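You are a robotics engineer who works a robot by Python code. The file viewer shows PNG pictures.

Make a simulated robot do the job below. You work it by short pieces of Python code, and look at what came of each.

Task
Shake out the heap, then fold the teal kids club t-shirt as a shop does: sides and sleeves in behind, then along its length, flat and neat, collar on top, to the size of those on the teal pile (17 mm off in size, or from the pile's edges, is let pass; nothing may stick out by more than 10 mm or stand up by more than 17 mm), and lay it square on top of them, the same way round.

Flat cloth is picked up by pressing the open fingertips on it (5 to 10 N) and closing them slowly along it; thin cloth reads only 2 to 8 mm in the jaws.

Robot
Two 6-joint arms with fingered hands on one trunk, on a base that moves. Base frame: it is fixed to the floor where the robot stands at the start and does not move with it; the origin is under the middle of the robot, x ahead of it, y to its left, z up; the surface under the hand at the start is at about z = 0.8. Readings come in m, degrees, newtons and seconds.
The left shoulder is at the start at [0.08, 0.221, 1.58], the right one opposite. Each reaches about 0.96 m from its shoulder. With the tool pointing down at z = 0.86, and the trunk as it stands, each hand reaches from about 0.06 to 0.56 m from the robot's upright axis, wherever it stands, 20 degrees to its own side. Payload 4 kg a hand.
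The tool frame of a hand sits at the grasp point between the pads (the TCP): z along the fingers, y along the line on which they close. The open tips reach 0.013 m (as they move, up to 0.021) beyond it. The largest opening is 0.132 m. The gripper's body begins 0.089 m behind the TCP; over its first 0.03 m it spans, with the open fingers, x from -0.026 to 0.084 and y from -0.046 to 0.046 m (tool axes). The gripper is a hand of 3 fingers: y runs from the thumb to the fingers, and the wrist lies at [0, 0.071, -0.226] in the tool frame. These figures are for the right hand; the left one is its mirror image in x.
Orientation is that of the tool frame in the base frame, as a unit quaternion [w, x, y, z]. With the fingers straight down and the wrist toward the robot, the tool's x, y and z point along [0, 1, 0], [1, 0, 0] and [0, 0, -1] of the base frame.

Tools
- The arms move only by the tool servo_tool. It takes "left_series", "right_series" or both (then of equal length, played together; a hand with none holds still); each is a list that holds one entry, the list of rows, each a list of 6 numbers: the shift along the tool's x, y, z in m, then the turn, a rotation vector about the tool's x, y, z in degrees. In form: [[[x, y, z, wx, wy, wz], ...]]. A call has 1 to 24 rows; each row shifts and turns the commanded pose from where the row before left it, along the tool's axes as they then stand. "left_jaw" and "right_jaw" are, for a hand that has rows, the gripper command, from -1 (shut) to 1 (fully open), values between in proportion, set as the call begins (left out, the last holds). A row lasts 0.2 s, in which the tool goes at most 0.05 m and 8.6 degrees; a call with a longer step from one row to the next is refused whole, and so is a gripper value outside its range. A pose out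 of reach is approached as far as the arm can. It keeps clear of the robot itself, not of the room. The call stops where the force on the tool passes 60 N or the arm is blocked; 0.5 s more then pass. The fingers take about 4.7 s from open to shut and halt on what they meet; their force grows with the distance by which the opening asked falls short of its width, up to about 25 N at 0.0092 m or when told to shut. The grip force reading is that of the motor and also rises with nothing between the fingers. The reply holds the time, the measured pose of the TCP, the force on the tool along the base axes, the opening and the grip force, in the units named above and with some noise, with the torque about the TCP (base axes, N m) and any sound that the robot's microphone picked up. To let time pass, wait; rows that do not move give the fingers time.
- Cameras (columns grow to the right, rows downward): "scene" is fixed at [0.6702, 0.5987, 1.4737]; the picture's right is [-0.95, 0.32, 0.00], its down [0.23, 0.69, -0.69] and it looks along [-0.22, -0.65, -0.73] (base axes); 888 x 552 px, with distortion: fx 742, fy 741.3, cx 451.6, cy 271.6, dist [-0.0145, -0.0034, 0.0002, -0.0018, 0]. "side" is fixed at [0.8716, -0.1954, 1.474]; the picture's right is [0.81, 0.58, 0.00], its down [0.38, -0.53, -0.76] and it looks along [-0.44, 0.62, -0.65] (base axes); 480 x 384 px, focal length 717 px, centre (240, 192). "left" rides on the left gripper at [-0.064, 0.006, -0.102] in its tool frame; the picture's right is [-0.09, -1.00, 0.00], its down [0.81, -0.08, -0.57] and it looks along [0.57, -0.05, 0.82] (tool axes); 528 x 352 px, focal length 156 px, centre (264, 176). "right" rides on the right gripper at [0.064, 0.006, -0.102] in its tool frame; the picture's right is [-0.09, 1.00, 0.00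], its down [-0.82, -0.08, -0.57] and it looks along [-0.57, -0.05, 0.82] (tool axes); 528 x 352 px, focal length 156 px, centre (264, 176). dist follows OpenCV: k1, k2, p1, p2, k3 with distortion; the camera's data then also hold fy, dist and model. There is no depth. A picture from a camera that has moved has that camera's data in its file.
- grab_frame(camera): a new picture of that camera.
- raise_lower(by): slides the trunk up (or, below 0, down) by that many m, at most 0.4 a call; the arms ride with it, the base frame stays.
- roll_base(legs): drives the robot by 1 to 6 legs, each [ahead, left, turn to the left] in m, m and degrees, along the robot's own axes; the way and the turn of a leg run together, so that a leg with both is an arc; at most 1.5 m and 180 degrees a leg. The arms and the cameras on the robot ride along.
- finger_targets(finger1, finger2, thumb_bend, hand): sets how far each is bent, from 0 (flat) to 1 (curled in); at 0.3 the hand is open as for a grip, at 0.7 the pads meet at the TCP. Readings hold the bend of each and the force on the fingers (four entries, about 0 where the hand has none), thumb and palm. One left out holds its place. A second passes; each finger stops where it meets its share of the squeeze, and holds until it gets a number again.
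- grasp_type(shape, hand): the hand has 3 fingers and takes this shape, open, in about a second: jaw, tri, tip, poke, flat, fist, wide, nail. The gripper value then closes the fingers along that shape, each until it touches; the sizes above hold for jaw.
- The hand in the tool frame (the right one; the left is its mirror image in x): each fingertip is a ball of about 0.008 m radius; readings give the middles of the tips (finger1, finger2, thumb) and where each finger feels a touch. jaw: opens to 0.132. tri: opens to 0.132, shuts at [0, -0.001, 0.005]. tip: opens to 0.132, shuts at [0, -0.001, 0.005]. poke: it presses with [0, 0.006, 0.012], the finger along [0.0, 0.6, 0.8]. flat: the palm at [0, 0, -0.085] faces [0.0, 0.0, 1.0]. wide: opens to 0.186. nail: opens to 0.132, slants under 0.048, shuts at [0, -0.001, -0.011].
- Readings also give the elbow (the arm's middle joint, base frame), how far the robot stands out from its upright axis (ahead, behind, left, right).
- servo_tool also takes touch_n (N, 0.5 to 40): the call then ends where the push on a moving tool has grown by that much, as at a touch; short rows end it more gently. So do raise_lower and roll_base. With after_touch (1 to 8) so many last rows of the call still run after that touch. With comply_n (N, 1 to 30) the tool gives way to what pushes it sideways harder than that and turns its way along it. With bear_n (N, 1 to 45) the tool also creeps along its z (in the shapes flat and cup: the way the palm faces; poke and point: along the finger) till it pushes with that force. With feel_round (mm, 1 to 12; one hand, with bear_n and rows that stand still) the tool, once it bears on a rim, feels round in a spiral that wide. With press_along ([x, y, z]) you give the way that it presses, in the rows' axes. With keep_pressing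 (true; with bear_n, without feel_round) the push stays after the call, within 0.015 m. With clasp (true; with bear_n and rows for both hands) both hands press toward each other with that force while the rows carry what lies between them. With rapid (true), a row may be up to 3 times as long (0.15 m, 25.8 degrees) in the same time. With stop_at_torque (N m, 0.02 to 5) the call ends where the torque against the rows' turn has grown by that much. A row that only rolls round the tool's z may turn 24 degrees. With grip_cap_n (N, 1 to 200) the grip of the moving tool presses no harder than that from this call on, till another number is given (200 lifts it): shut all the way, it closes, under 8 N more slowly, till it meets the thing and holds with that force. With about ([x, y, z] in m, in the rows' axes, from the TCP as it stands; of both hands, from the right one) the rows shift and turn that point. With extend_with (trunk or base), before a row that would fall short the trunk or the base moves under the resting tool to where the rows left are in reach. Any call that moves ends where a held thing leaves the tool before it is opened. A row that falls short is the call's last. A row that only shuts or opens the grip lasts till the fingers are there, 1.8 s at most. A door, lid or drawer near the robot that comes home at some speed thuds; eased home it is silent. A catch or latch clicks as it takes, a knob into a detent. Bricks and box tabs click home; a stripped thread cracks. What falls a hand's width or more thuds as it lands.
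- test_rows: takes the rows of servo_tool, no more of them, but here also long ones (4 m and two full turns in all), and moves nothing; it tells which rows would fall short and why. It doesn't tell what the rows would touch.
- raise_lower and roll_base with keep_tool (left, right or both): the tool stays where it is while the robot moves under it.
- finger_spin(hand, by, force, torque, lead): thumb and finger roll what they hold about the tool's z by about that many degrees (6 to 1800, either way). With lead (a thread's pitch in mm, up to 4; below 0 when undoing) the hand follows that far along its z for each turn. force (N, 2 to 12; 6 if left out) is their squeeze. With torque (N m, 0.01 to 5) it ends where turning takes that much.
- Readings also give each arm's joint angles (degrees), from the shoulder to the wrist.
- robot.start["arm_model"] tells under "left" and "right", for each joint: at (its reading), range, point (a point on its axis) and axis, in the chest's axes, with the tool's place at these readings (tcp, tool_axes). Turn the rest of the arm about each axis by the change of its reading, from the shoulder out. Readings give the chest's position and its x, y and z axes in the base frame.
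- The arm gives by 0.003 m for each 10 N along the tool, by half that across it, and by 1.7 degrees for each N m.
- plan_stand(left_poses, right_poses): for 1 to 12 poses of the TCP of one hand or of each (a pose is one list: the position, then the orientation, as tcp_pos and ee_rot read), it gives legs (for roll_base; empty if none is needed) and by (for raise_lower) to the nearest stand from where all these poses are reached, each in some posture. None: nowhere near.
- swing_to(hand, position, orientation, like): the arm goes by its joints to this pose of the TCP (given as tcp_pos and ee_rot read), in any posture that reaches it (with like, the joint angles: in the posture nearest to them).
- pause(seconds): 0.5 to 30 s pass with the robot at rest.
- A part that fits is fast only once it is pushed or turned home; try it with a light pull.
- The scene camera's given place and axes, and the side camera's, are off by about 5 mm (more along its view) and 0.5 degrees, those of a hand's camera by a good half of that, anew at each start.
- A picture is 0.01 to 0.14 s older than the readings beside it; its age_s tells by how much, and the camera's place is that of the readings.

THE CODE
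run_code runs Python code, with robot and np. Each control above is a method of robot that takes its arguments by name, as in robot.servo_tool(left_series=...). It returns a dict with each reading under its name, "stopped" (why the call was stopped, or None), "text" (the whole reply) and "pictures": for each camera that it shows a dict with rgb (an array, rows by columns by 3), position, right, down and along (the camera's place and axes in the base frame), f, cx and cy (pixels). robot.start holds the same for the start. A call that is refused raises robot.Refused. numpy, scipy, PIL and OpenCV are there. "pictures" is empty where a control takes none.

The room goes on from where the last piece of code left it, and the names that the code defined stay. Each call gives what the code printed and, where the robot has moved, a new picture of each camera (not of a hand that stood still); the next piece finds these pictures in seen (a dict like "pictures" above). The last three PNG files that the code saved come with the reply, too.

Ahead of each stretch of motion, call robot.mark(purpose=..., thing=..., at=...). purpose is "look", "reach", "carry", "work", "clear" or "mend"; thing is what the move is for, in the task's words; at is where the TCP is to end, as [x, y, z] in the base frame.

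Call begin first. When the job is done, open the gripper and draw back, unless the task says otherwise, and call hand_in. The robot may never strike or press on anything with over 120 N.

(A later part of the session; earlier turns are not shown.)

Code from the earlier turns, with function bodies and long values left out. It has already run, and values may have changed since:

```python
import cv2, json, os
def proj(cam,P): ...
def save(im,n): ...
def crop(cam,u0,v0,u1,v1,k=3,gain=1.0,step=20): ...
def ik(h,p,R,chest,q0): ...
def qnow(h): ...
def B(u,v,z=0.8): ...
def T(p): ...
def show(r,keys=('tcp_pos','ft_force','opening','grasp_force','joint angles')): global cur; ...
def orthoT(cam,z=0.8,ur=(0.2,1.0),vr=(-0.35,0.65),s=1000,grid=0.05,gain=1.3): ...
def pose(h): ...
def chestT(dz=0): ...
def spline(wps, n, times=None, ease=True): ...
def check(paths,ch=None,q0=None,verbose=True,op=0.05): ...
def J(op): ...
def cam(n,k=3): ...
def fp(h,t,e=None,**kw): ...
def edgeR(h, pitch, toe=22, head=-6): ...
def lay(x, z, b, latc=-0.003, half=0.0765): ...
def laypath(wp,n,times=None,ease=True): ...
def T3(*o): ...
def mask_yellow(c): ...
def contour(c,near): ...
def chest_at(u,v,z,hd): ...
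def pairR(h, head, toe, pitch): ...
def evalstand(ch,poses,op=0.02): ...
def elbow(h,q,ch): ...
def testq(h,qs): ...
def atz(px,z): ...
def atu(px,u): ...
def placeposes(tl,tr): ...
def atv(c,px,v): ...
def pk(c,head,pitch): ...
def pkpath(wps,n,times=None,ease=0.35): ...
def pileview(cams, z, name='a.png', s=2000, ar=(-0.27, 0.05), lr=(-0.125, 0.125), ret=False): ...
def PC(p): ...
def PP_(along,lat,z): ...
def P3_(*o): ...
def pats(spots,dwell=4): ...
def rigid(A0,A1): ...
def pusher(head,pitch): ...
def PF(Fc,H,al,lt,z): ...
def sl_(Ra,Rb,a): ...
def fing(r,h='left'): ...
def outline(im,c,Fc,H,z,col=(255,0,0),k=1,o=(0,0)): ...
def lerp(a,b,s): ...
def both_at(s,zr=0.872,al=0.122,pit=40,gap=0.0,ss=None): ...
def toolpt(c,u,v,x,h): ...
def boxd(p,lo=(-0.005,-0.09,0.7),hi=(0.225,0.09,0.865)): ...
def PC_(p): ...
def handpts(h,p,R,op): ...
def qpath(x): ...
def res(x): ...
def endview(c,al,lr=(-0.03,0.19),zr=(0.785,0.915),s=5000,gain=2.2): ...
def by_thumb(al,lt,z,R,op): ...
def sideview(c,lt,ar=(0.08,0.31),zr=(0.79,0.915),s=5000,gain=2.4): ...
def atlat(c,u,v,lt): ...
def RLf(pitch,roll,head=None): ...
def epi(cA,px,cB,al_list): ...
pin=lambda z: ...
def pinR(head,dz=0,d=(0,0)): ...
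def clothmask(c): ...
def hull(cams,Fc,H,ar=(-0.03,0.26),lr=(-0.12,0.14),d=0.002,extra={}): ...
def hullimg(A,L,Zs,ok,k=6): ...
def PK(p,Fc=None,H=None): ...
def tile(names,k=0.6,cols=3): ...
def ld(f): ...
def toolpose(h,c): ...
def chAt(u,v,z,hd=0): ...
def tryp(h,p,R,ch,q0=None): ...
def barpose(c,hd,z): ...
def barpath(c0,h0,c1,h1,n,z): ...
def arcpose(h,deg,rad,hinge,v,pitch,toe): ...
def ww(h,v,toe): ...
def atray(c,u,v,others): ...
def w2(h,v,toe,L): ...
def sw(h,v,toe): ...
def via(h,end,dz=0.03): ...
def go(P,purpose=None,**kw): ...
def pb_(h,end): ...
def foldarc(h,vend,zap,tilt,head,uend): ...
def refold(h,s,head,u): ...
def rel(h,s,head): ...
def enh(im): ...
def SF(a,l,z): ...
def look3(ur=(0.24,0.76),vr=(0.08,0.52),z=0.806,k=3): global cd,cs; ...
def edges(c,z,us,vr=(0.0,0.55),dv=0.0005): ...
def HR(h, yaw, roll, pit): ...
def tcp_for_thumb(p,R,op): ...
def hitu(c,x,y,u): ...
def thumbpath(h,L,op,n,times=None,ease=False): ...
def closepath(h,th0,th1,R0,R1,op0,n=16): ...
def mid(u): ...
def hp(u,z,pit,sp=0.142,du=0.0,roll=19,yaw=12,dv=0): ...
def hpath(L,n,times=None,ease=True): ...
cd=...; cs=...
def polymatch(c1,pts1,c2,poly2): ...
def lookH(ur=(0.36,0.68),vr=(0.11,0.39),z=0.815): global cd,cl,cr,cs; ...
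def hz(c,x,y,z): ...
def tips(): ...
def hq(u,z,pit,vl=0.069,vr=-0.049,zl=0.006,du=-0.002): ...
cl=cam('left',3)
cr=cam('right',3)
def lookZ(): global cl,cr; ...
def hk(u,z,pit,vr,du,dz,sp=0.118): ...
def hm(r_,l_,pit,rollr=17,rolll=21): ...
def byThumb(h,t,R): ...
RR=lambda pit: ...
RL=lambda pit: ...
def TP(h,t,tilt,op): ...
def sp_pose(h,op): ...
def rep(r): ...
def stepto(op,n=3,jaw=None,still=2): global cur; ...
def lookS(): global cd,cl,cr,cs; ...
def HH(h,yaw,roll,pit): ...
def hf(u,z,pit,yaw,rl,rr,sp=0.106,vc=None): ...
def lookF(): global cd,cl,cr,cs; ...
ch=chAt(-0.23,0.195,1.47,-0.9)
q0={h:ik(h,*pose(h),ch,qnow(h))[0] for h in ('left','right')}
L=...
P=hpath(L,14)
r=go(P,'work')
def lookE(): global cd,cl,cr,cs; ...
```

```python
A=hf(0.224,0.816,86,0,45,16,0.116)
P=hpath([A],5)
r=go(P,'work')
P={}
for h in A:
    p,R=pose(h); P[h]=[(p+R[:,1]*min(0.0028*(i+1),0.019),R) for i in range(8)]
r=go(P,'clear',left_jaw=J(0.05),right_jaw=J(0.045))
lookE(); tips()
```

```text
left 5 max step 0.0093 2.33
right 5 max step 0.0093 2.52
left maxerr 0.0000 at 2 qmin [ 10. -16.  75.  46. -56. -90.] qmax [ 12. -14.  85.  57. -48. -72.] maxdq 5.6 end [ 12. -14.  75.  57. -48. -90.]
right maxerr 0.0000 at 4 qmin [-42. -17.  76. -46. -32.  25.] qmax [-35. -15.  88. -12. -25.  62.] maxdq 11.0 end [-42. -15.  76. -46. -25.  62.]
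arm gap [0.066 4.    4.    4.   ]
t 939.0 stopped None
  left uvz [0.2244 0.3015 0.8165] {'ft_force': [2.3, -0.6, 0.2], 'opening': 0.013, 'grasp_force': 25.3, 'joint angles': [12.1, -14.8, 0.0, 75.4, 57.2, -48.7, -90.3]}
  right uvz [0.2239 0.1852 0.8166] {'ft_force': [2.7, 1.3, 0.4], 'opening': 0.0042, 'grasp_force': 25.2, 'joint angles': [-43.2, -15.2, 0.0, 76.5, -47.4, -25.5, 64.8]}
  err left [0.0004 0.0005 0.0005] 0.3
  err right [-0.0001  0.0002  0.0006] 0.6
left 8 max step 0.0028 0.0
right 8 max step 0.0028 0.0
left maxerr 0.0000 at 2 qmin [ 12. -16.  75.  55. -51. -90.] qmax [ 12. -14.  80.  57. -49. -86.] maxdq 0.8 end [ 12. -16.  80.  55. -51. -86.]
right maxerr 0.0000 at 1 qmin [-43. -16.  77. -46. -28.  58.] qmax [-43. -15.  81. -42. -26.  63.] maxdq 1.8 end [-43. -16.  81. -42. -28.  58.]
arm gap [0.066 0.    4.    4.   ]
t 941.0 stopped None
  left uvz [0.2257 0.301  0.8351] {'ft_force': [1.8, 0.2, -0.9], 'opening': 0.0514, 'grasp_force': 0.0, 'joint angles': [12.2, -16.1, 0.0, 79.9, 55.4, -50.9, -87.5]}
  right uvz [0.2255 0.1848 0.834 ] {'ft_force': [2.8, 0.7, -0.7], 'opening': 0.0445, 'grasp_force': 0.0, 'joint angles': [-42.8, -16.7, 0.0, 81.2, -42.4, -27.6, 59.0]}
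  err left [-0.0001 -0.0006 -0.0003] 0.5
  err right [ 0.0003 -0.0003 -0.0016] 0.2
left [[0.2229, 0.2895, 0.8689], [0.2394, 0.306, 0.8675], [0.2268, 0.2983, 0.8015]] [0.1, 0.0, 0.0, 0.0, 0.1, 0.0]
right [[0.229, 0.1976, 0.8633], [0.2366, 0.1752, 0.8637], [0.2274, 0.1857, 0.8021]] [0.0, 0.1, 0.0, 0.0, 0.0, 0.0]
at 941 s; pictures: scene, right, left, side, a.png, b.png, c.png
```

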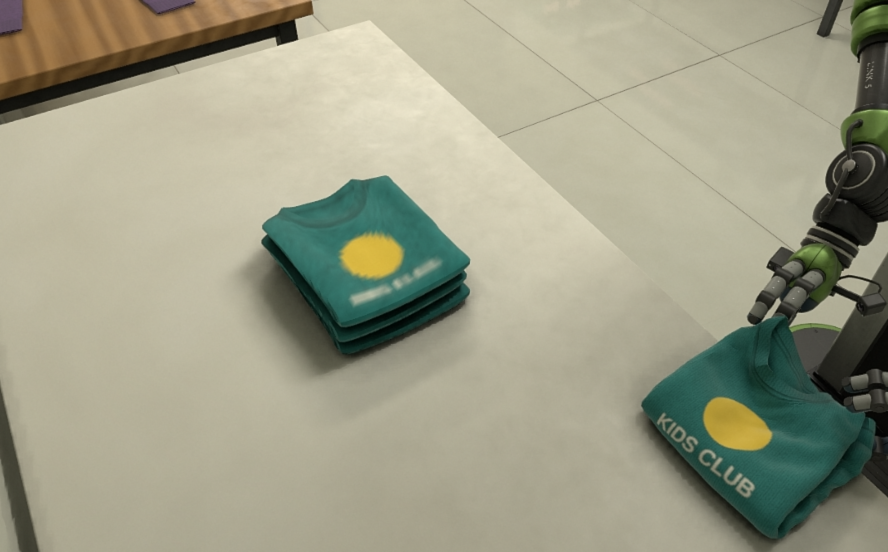

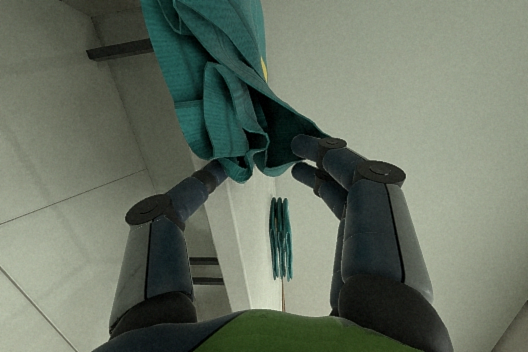

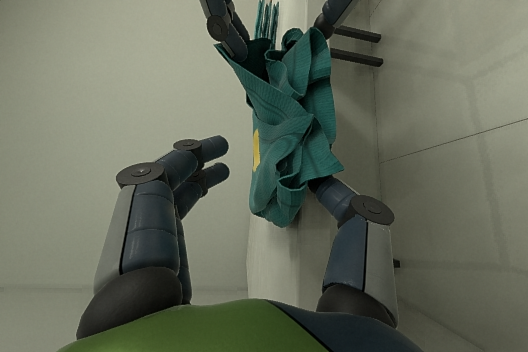

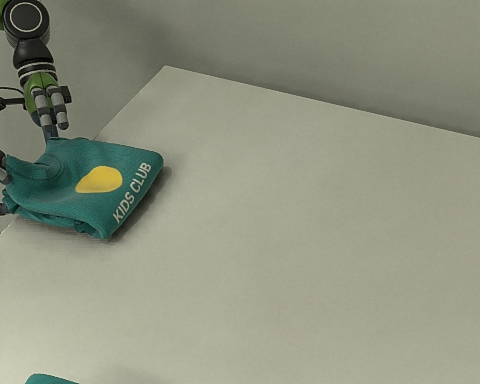

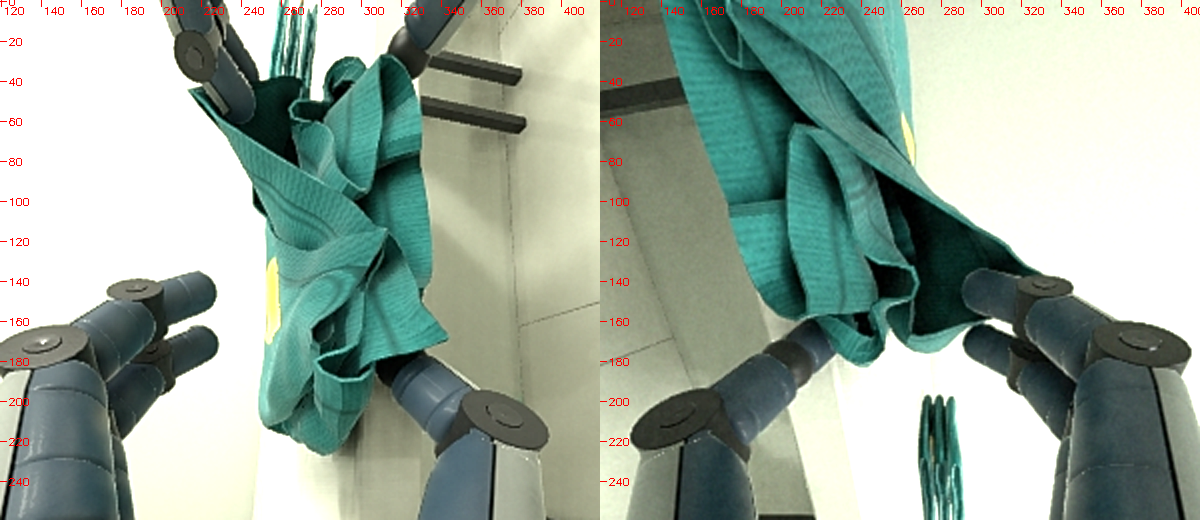

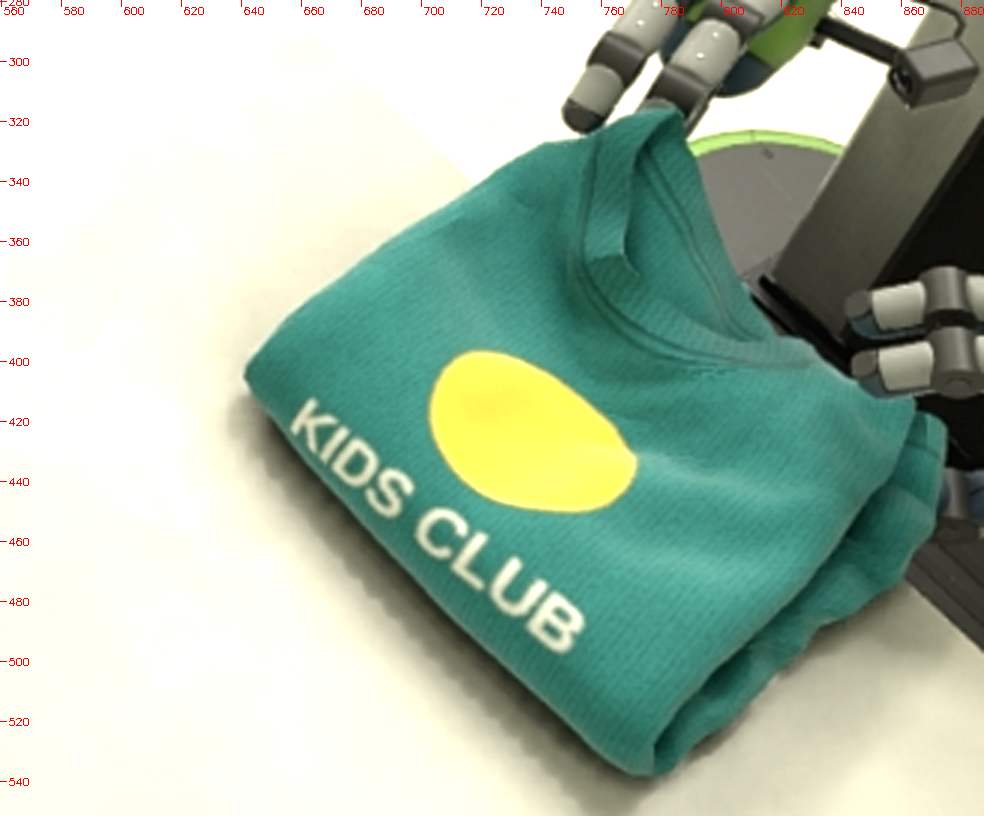

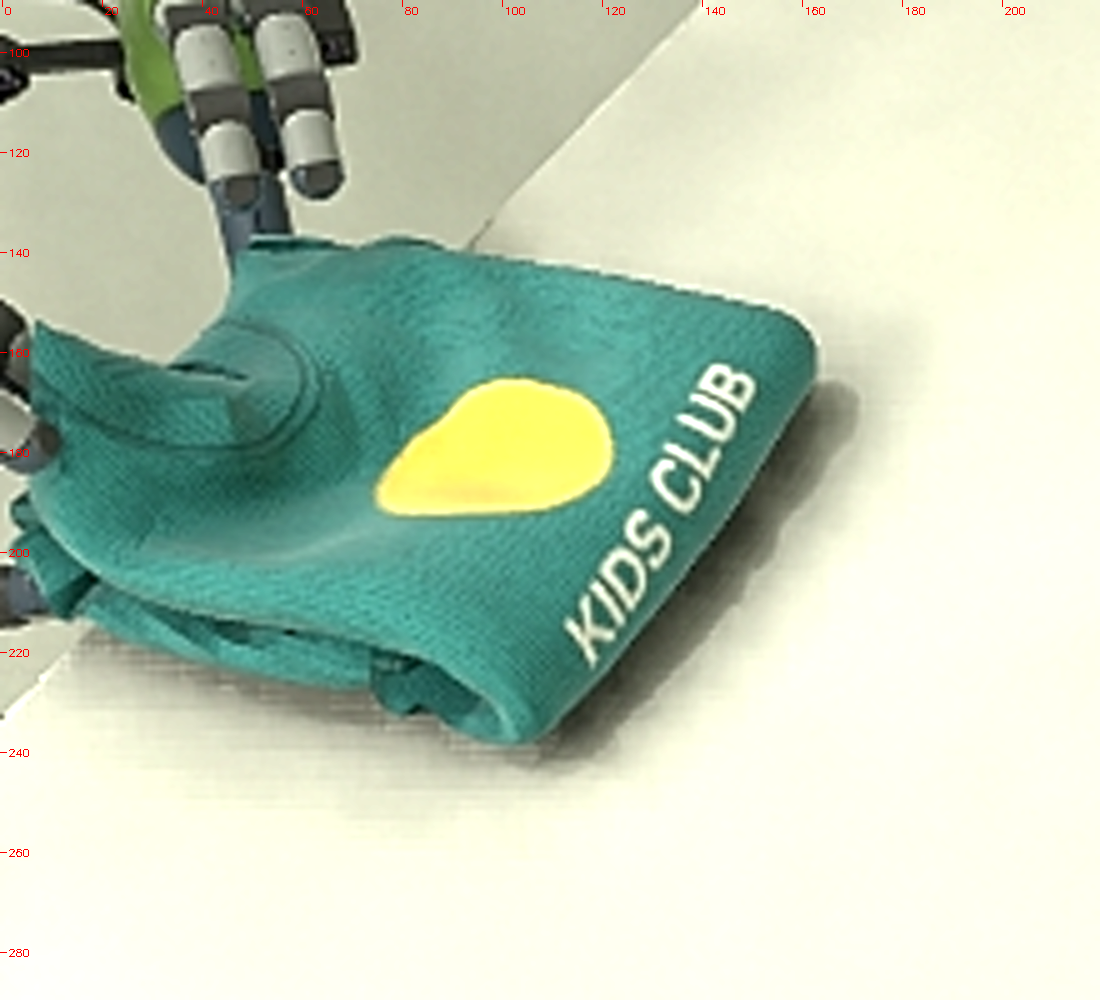

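```python
save(np.hstack([orthoT(cs,0.825,(0.15,0.45),(0.12,0.38),2400),orthoT(cd,0.825,(0.15,0.45),(0.12,0.38),2400)]),'a.png')
save(np.hstack([orthoT(cs,0.805,(0.15,0.45),(0.12,0.38),2400),orthoT(cd,0.805,(0.15,0.45),(0.12,0.38),2400)]),'b.png')
print(T(cs['position']),T(cd['position']))
print('K',T3((cs,660,414),(cd,117,222)),'B',T3((cs,752,490),(cd,150,164)),'sun tip',T3((cs,772,434),(cd,120,168)))
save(np.hstack([np.rot90(crop(cl,190,10,360,240,3,2.0,20),-1),np.rot90(crop(cr,130,0,300,230,3,1.8,20),1)]).copy(),'c.png')
```

```text
[0.77959963 0.44762243 1.47344   ] [ 0.81208136 -0.37493161  1.47502645]
K (array([0.3844, 0.2005, 0.8216]), [3.6, 2.8]) B (array([0.3741, 0.3126, 0.835 ]), [3.0, 1.9]) sun tip (array([0.3329, 0.2844, 0.8444]), [14.5, 9.9])
at 941 s; pictures: a.png, b.png, c.png
```

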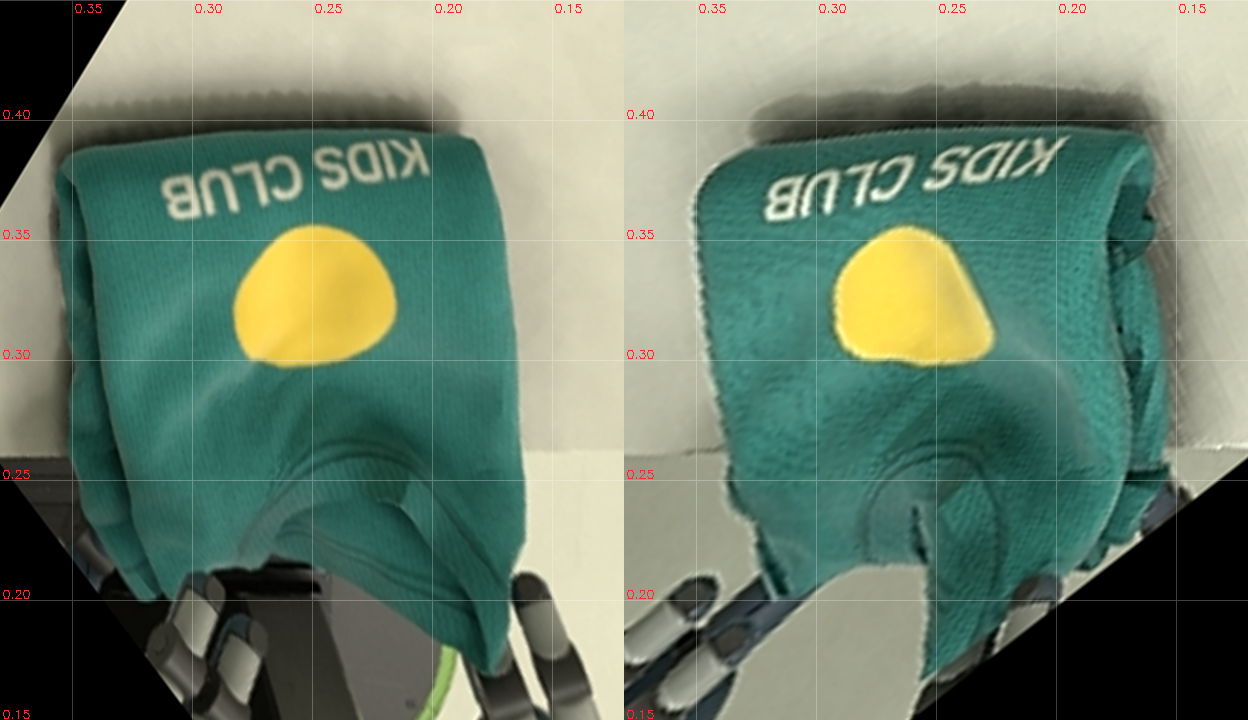

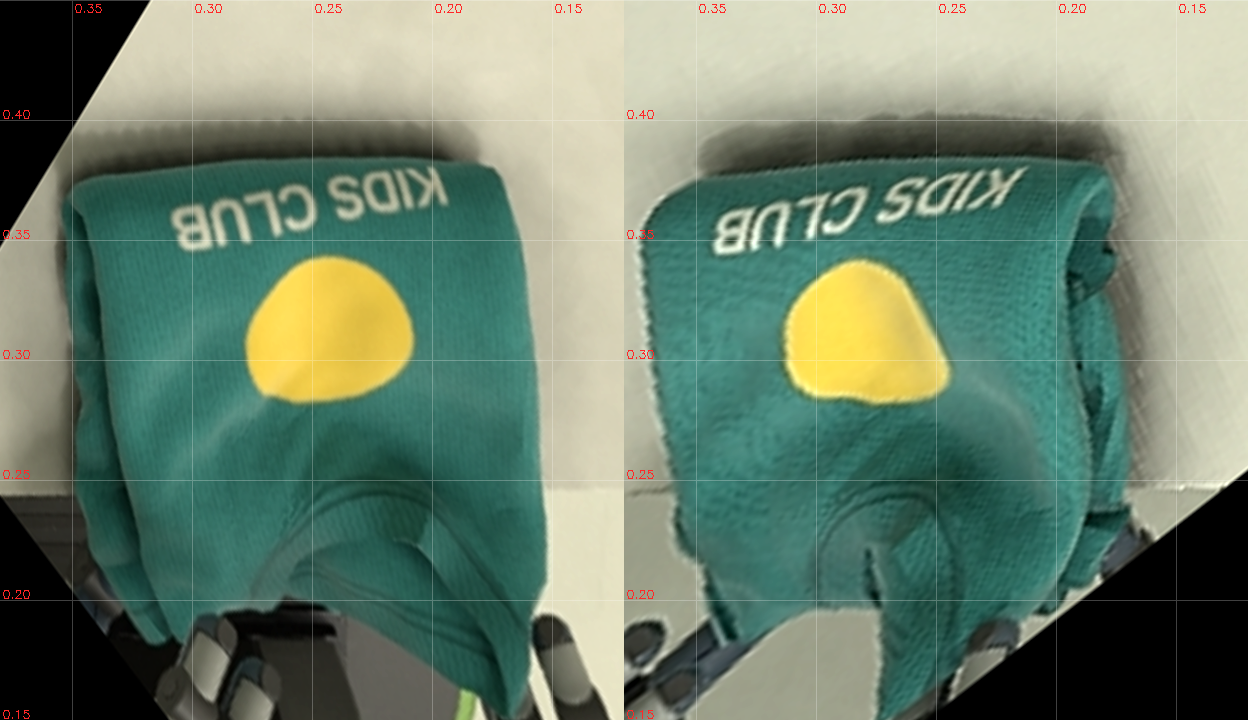

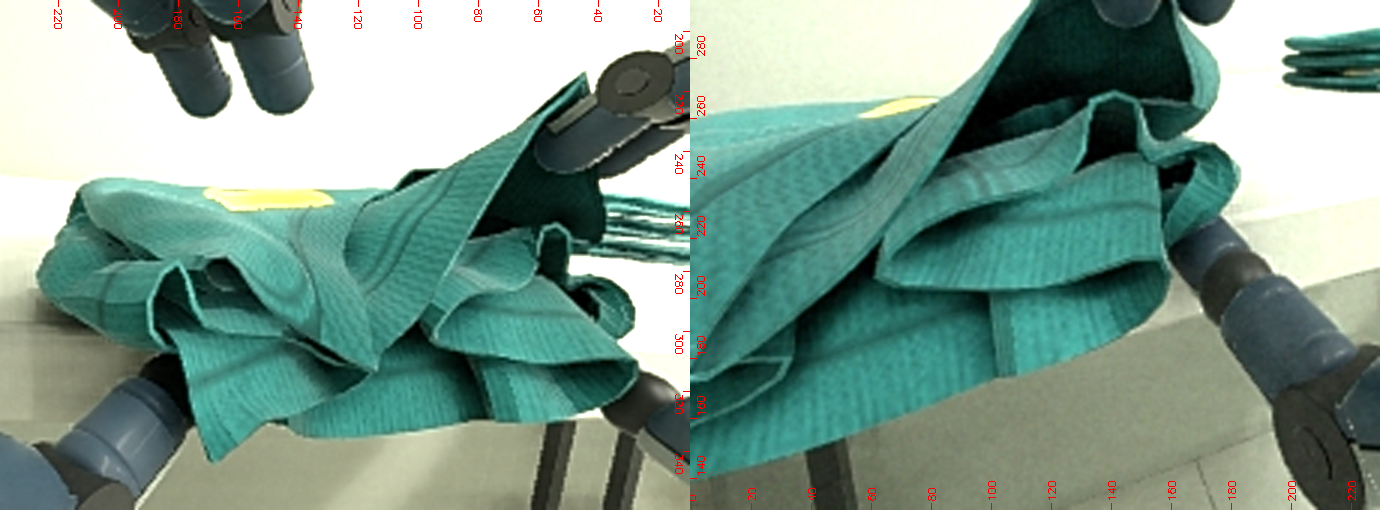

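```python
pl,Rl=pose('left'); pr,Rr=pose('right')
Wl=[(pl+[-0.008,0.004,-0.008],Rl),(pl+[-0.035,0.035,-0.008],Rl),(np.array([0.19,0.375,0.85]),HR('left',0,55,78))]
Wr=[(pr+[-0.015,-0.004,-0.004],Rr),(pr+[-0.045,-0.025,-0.006],Rr),(np.array([0.175,0.135,0.835]),HR('right',0,35,82))]
P={'left':spline([(pl,Rl)]+Wl,9,[0,1,3,5],True),'right':spline([(pr,Rr)]+Wr,9,[0,1,3,5],True)}
r=go(P,'clear')
def lookE():
    global cl,cr,cs,cd
    cl=cam('left',3); cr=cam('right',3); cs=cam('scene',3); cd=cam('side',3)
    save(np.hstack([np.rot90(crop(cl,170,0,370,230,3,2.0,20),-1),np.rot90(crop(cr,160,0,360,230,3,1.8,20),1)]).copy(),'a.png')
    save(np.hstack([crop(cs,620,290,888,552,3,1.7,20),crop(cd,0,110,180,260,3,1.6,20).repeat(1,0)[:786] if False else cv2.copyMakeBorder(crop(cd,0,110,180,260,3,1.6,20),0,786-450,0,0,0)]),'b.png')
    save(np.hstack([orthoT(cs,0.82,(0.15,0.45),(0.12,0.38),2400),orthoT(cd,0.82,(0.15,0.45),(0.12,0.38),2400)]),'c.png')
lookE()
```

```text
left 9 max step 0.0165 3.68
right 9 max step 0.0147 5.83
left maxerr 0.0000 at 5 qmin [ 13. -18.  78.  44. -81. -96.] qmax [ 33. -12.  82.  56. -51. -88.] maxdq 6.8 end [ 33. -12.  82.  44. -81. -94.]
right maxerr 0.0000 at 6 qmin [-46. -26.  81. -48. -30. -52.] qmax [-12. -17.  89.  41. -18.  68.] maxdq 47.0 end [-12. -26.  89.  41. -30. -52.]
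arm gap [0.069 0.    4.    4.   ]
t 943.7 stopped None
  left uvz [0.1894 0.3758 0.8502] {'ft_force': [1.8, 0.0, -0.9], 'opening': 0.0514, 'grasp_force': 0.0, 'joint angles': [33.2, -12.6, 0.0, 83.1, 44.1, -80.8, -94.6]}
  right uvz [0.1749 0.135  0.8361] {'ft_force': [3.1, 0.5, -0.1], 'opening': 0.0445, 'grasp_force': 0.2, 'joint angles': [-11.9, -26.7, 0.0, 90.0, 41.2, -29.5, -51.7]}
  err left [-0.0006  0.0008  0.0002] 0.3
  err right [-0.0001 -0.      0.0011] 0.2
at 944 s; pictures: scene, right, left, side, a.png, b.png, c.png
```

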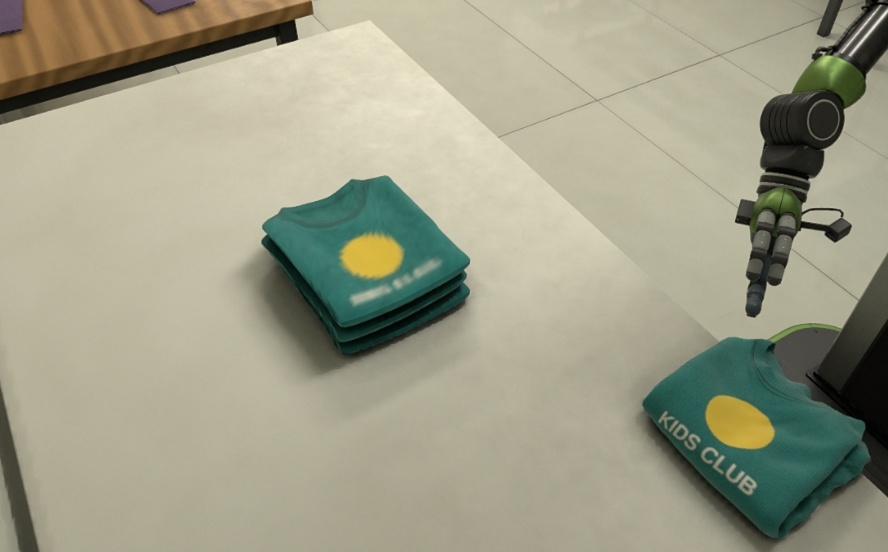

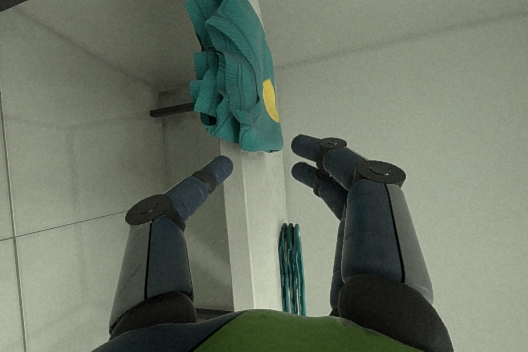

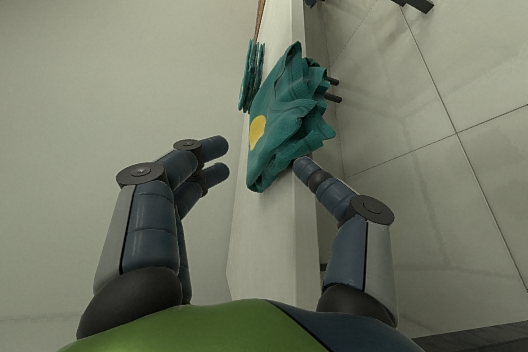

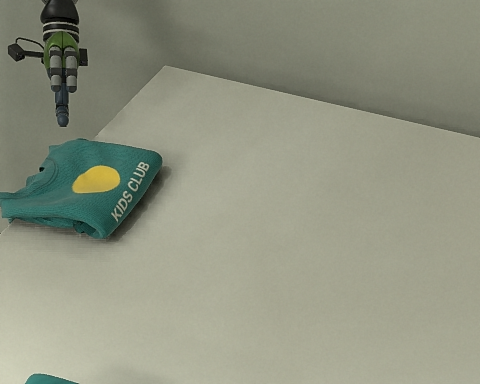

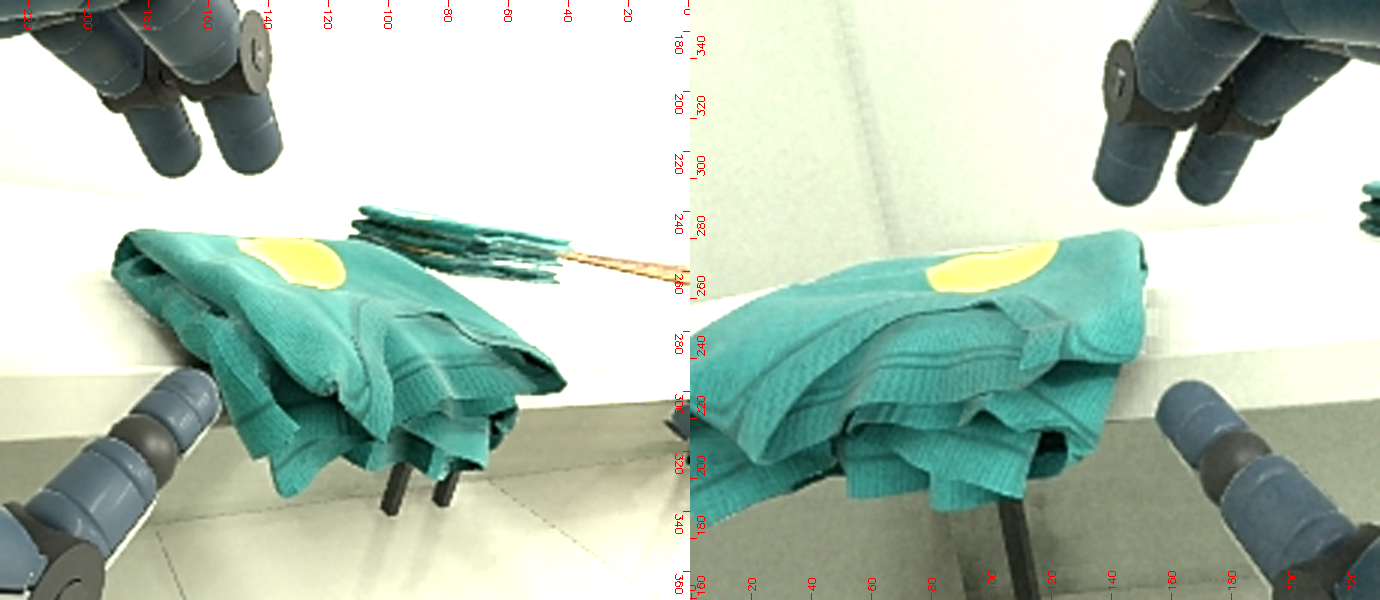

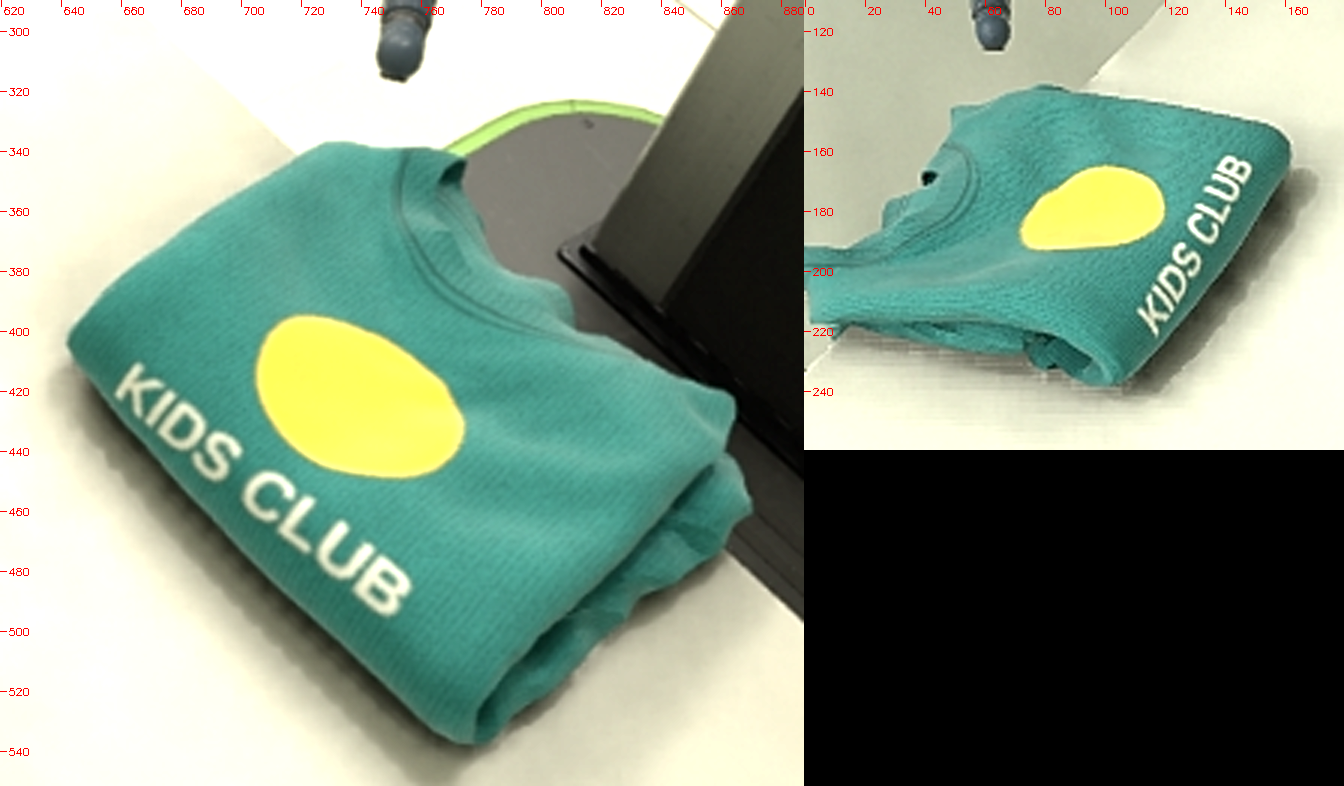

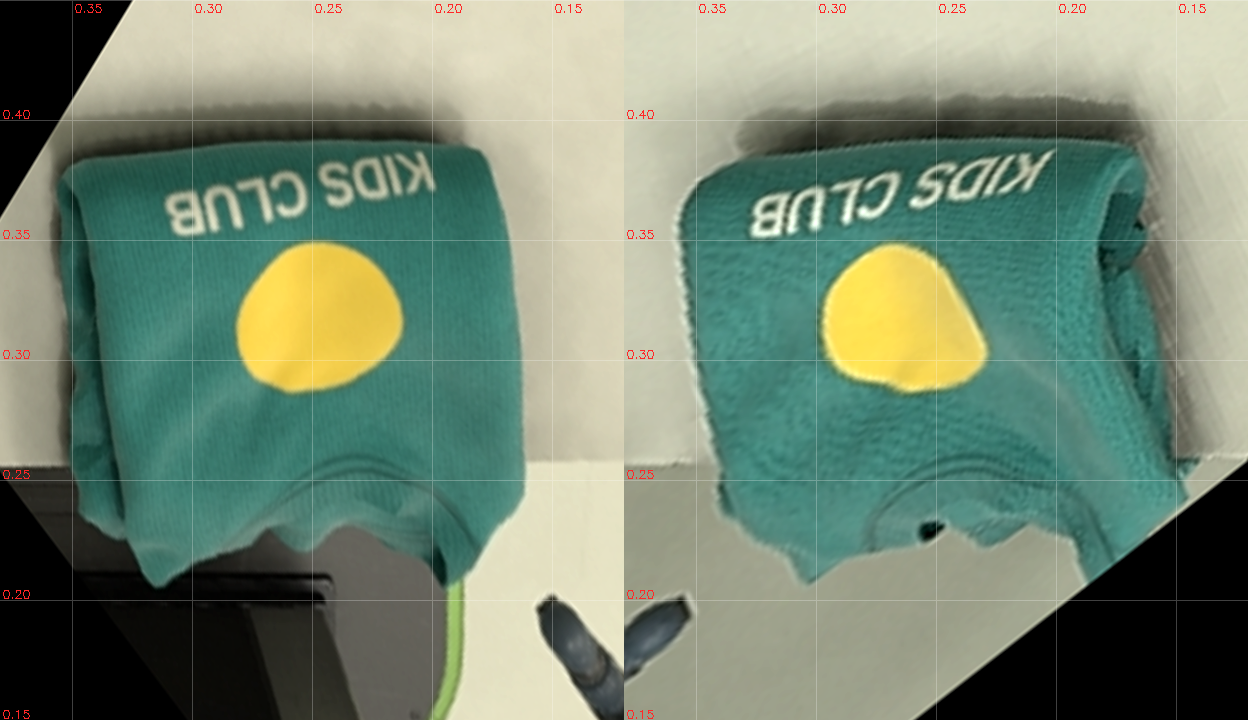

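```python
def sunC(c,box):
    u0,v0,u1,v1=box; im=c['rgb'][v0:v1,u0:u1].astype(float)
    m=(im[...,0]>130)&(im[...,0]-im[...,2]>70); ys,xs=np.nonzero(m); return xs.mean()+u0,ys.mean()+v0
a=sunC(cs,(690,380,790,460)); b=sunC(cd,(60,155,130,200)); print('sun mine',T3((cs,*a),(cd,*b)))
a=sunC(cs,(330,225,415,290)); print('sun pile',PC(hz(cs,*a,0.858)))
print('L neck',T3((cl,316.7,101.7),(cr,206.7,21.7)))
print('R shoulder',T3((cl,298,41.7),(cr,240.7,148),(cs,731,338)))
print('R neck',T3((cr,237,111.7),(cs,775,343)))
save(crop(cl,230,20,350,210,6,2.1,10),'a.png'); save(crop(cr,170,0,300,170,6,1.9,10),'b.png')
save(np.hstack([orthoT(cs,0.858,(0.42,0.66),(-0.30,0.0),2400),]),'c.png')
```

```text
sun mine (array([0.3258, 0.2522, 0.8323]), [0.6, 0.4])
sun pile [0.0782 0.0038 0.858 ]
L neck (array([0.2005, 0.2811, 0.788 ]), [1.8, 2.2])
R shoulder (array([0.2206, 0.1562, 0.8007]), [5.2, 6.1, 4.3])
R neck (array([0.2  , 0.191, 0.813]), [2.5, 2.0])
at 944 s; pictures: a.png, b.png, c.png
```

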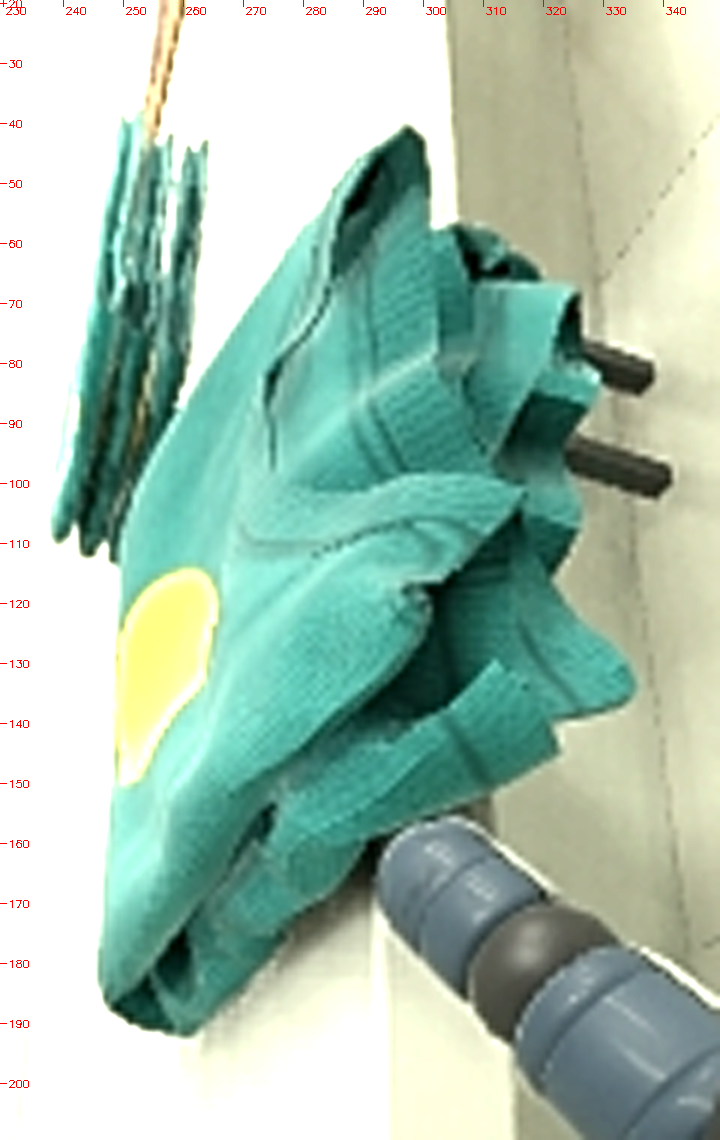

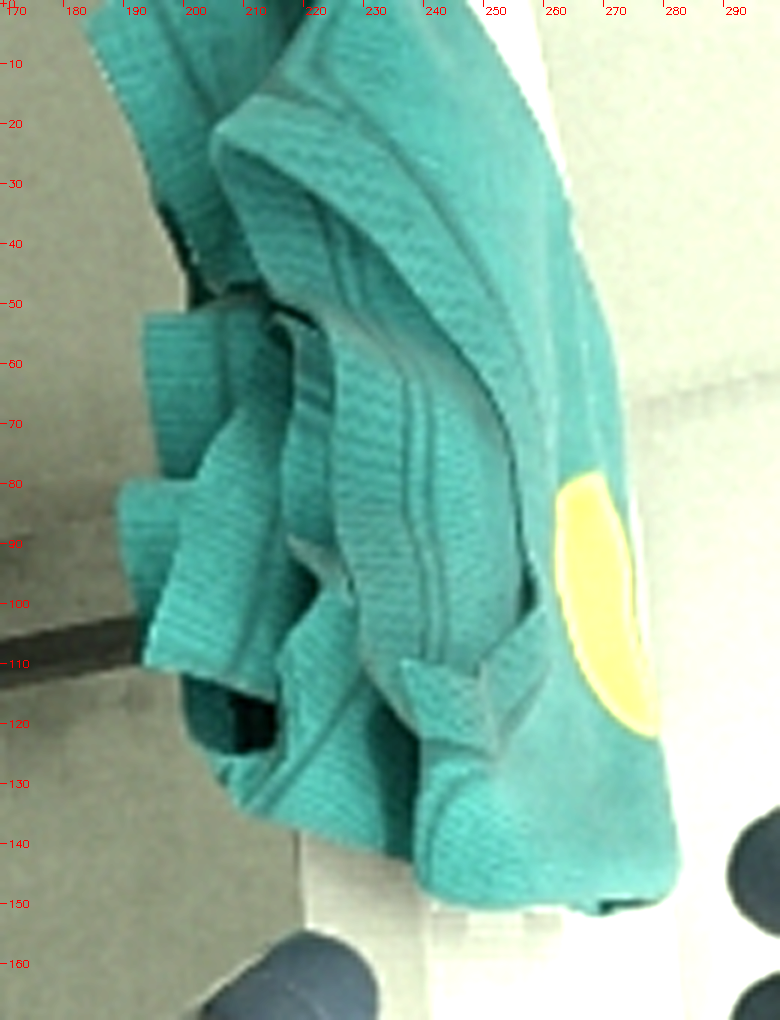

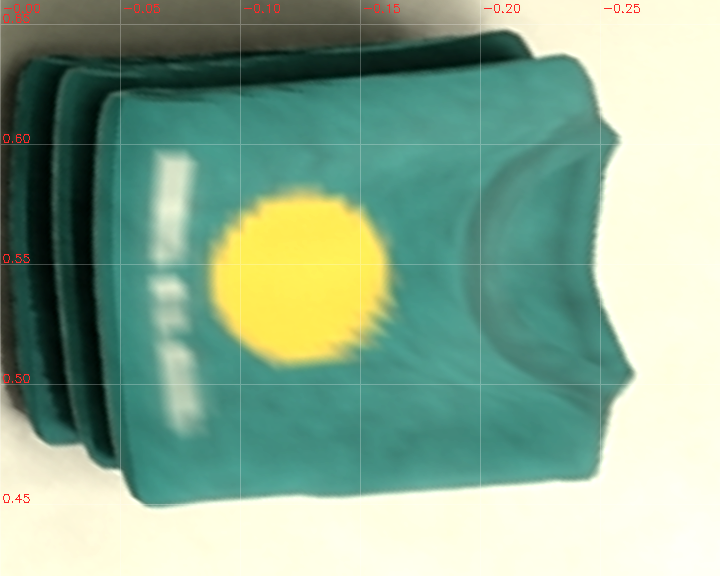

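```python
print('L shoulder a',T3((cl,299,118),(cs,865,425),(cd,49,146)))
print('L front hem corner',T3((cl,312,130),(cs,870,458)))
print('cams',T(cl['position']),T(cr['position']))
save(crop(cs,790,380,888,500,8,1.9,10),'a.png'); save(crop(cd,0,125,110,240,8,1.8,10),'b.png')
def ov(c,pts,box,k,g):
    im=crop(c,*box,k,g,10)
    for i,p in enumerate(pts):
        x,y=proj(c,B(*p)); q=(int((x-box[0]+.5)*k),int((y-box[1]+.5)*k)); cv2.circle(im,q,3,(255,0,0),-1); cv2.putText(im,str(i),(q[0]+4,q[1]),0,0.45,(255,255,0),1)
    return im
pts=[(0.2385,v,0.7995) for v in (0.15,0.17,0.19,0.3,0.32,0.34,0.36)]
save(np.hstack([ov(cl,pts,(230,20,350,190),5,2.1),ov(cr,pts,(170,0,300,170),5,1.9)]),'c.png')
```

```text
L shoulder a (array([0.1975, 0.3144, 0.8097]), [1.8, 1.9, 0.4])
L front hem corner (array([0.2025, 0.3316, 0.791 ]), [10.8, 11.0])
cams [0.0834908  0.42368315 0.87571123] [0.06038592 0.12695011 0.86125665]
at 944 s; pictures: a.png, b.png, c.png
```

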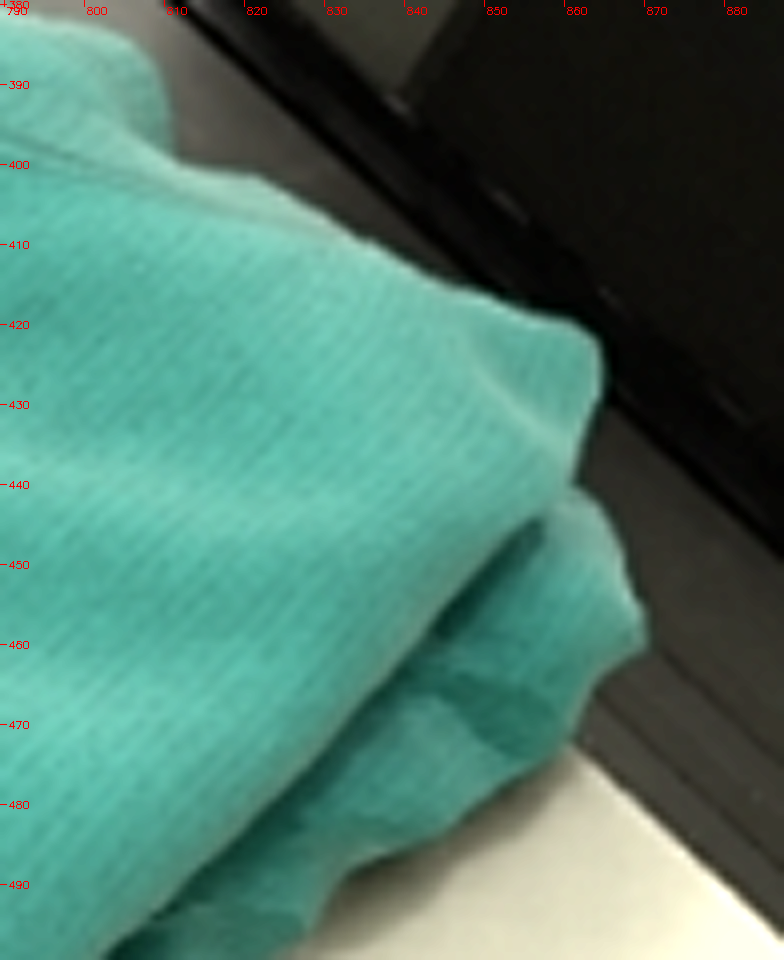

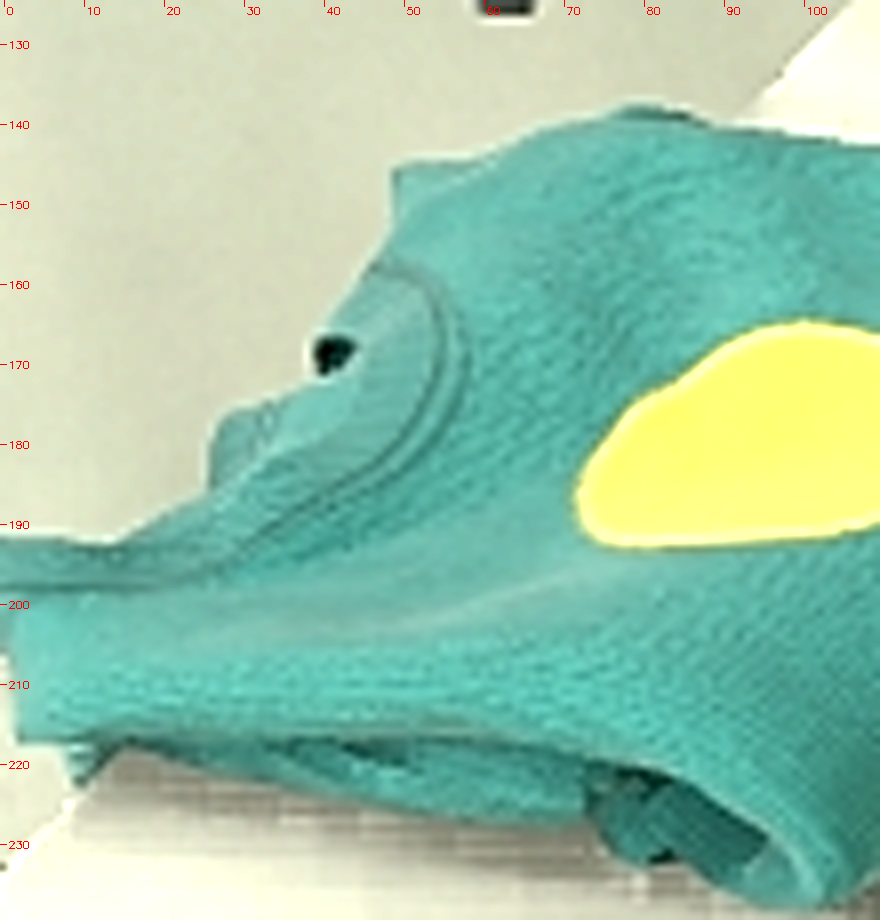

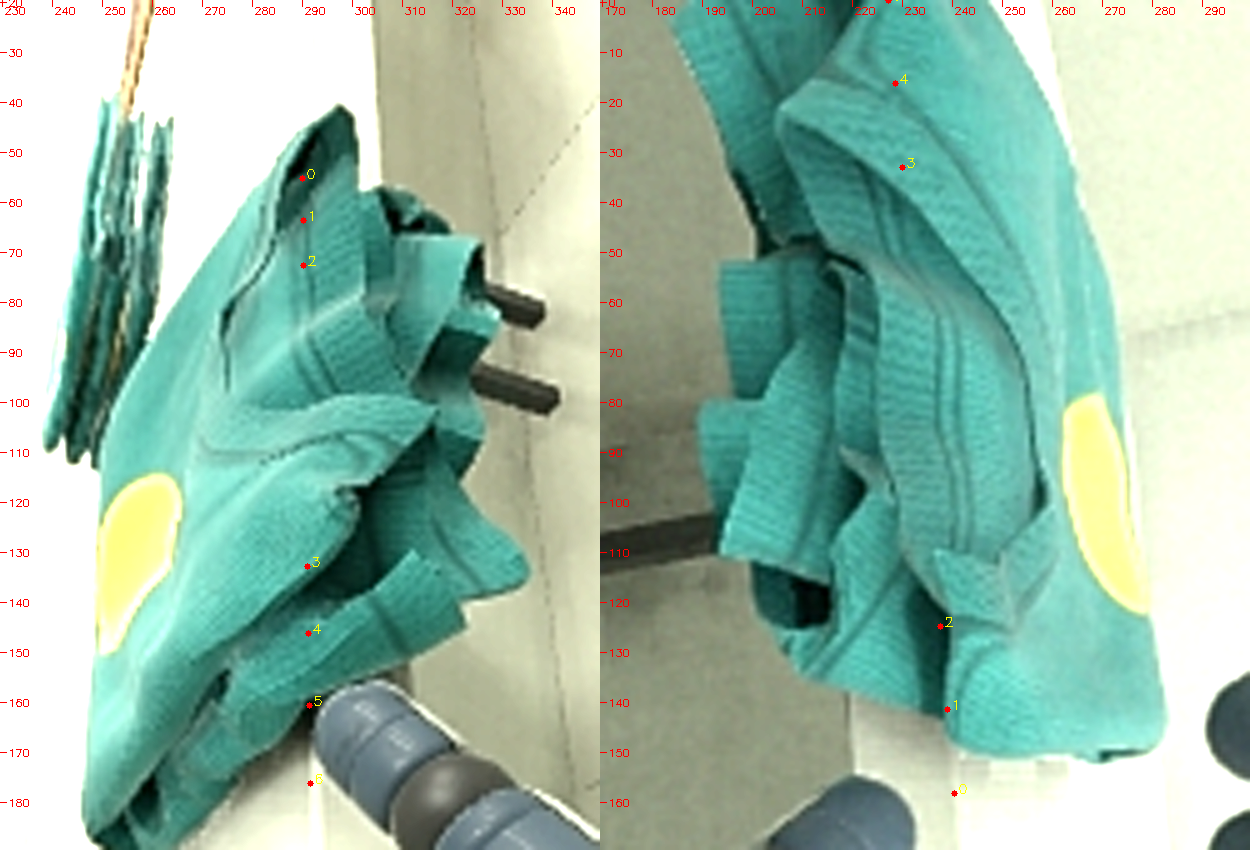

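```python
print(T3((cd,2,216),(cs,731,338)),T3((cd,2,216),(cr,240,148)),T3((cr,240,147),(cs,733,338)))
print('R neck',T3((cr,237,110),(cl,298,41)),T3((cs,775,343),(cl,298,41)))
print('fold R',T3((cd,103,236),(cs,642,404)),'fold L',T3((cd,160,160),(cs,779,536)),T3((cl,255,191),(cs,779,536)))
print('R roll',[np.round(hz(cd,*p,z),3).tolist() for p,z in (((20,216),0.81),((50,215),0.822),((75,219),0.83))])
print('R hem roll',[np.round(hz(cd,*p,z),3).tolist() for p,z in (((10,222),0.795),((40,223),0.802),((70,227),0.802))])
save(crop(cs,690,320,800,380,9,1.7,10),'a.png')
```

```text
(array([0.2298, 0.1584, 0.8056]), [0.6, 0.7]) (array([0.2273, 0.16  , 0.804 ]), [0.1, 0.1]) (array([0.2275, 0.1601, 0.8042]), [0.9, 0.8])
R neck (array([0.198 , 0.1901, 0.8111]), [3.1, 2.3]) (array([0.1961, 0.1916, 0.8091]), [0.3, 0.3])
fold R (array([0.3807, 0.1765, 0.8116]), [0.8, 1.0]) fold L (array([0.3685, 0.353 , 0.8098]), [0.5, 0.7]) (array([0.3688, 0.351 , 0.8128]), [1.2, 2.8])
R roll [[0.255, 0.165, 0.81], [0.3, 0.174, 0.822], [0.341, 0.174, 0.83]]
R hem roll [[0.237, 0.162, 0.795], [0.282, 0.171, 0.802], [0.323, 0.181, 0.802]]
at 944 s; pictures: a.png
```

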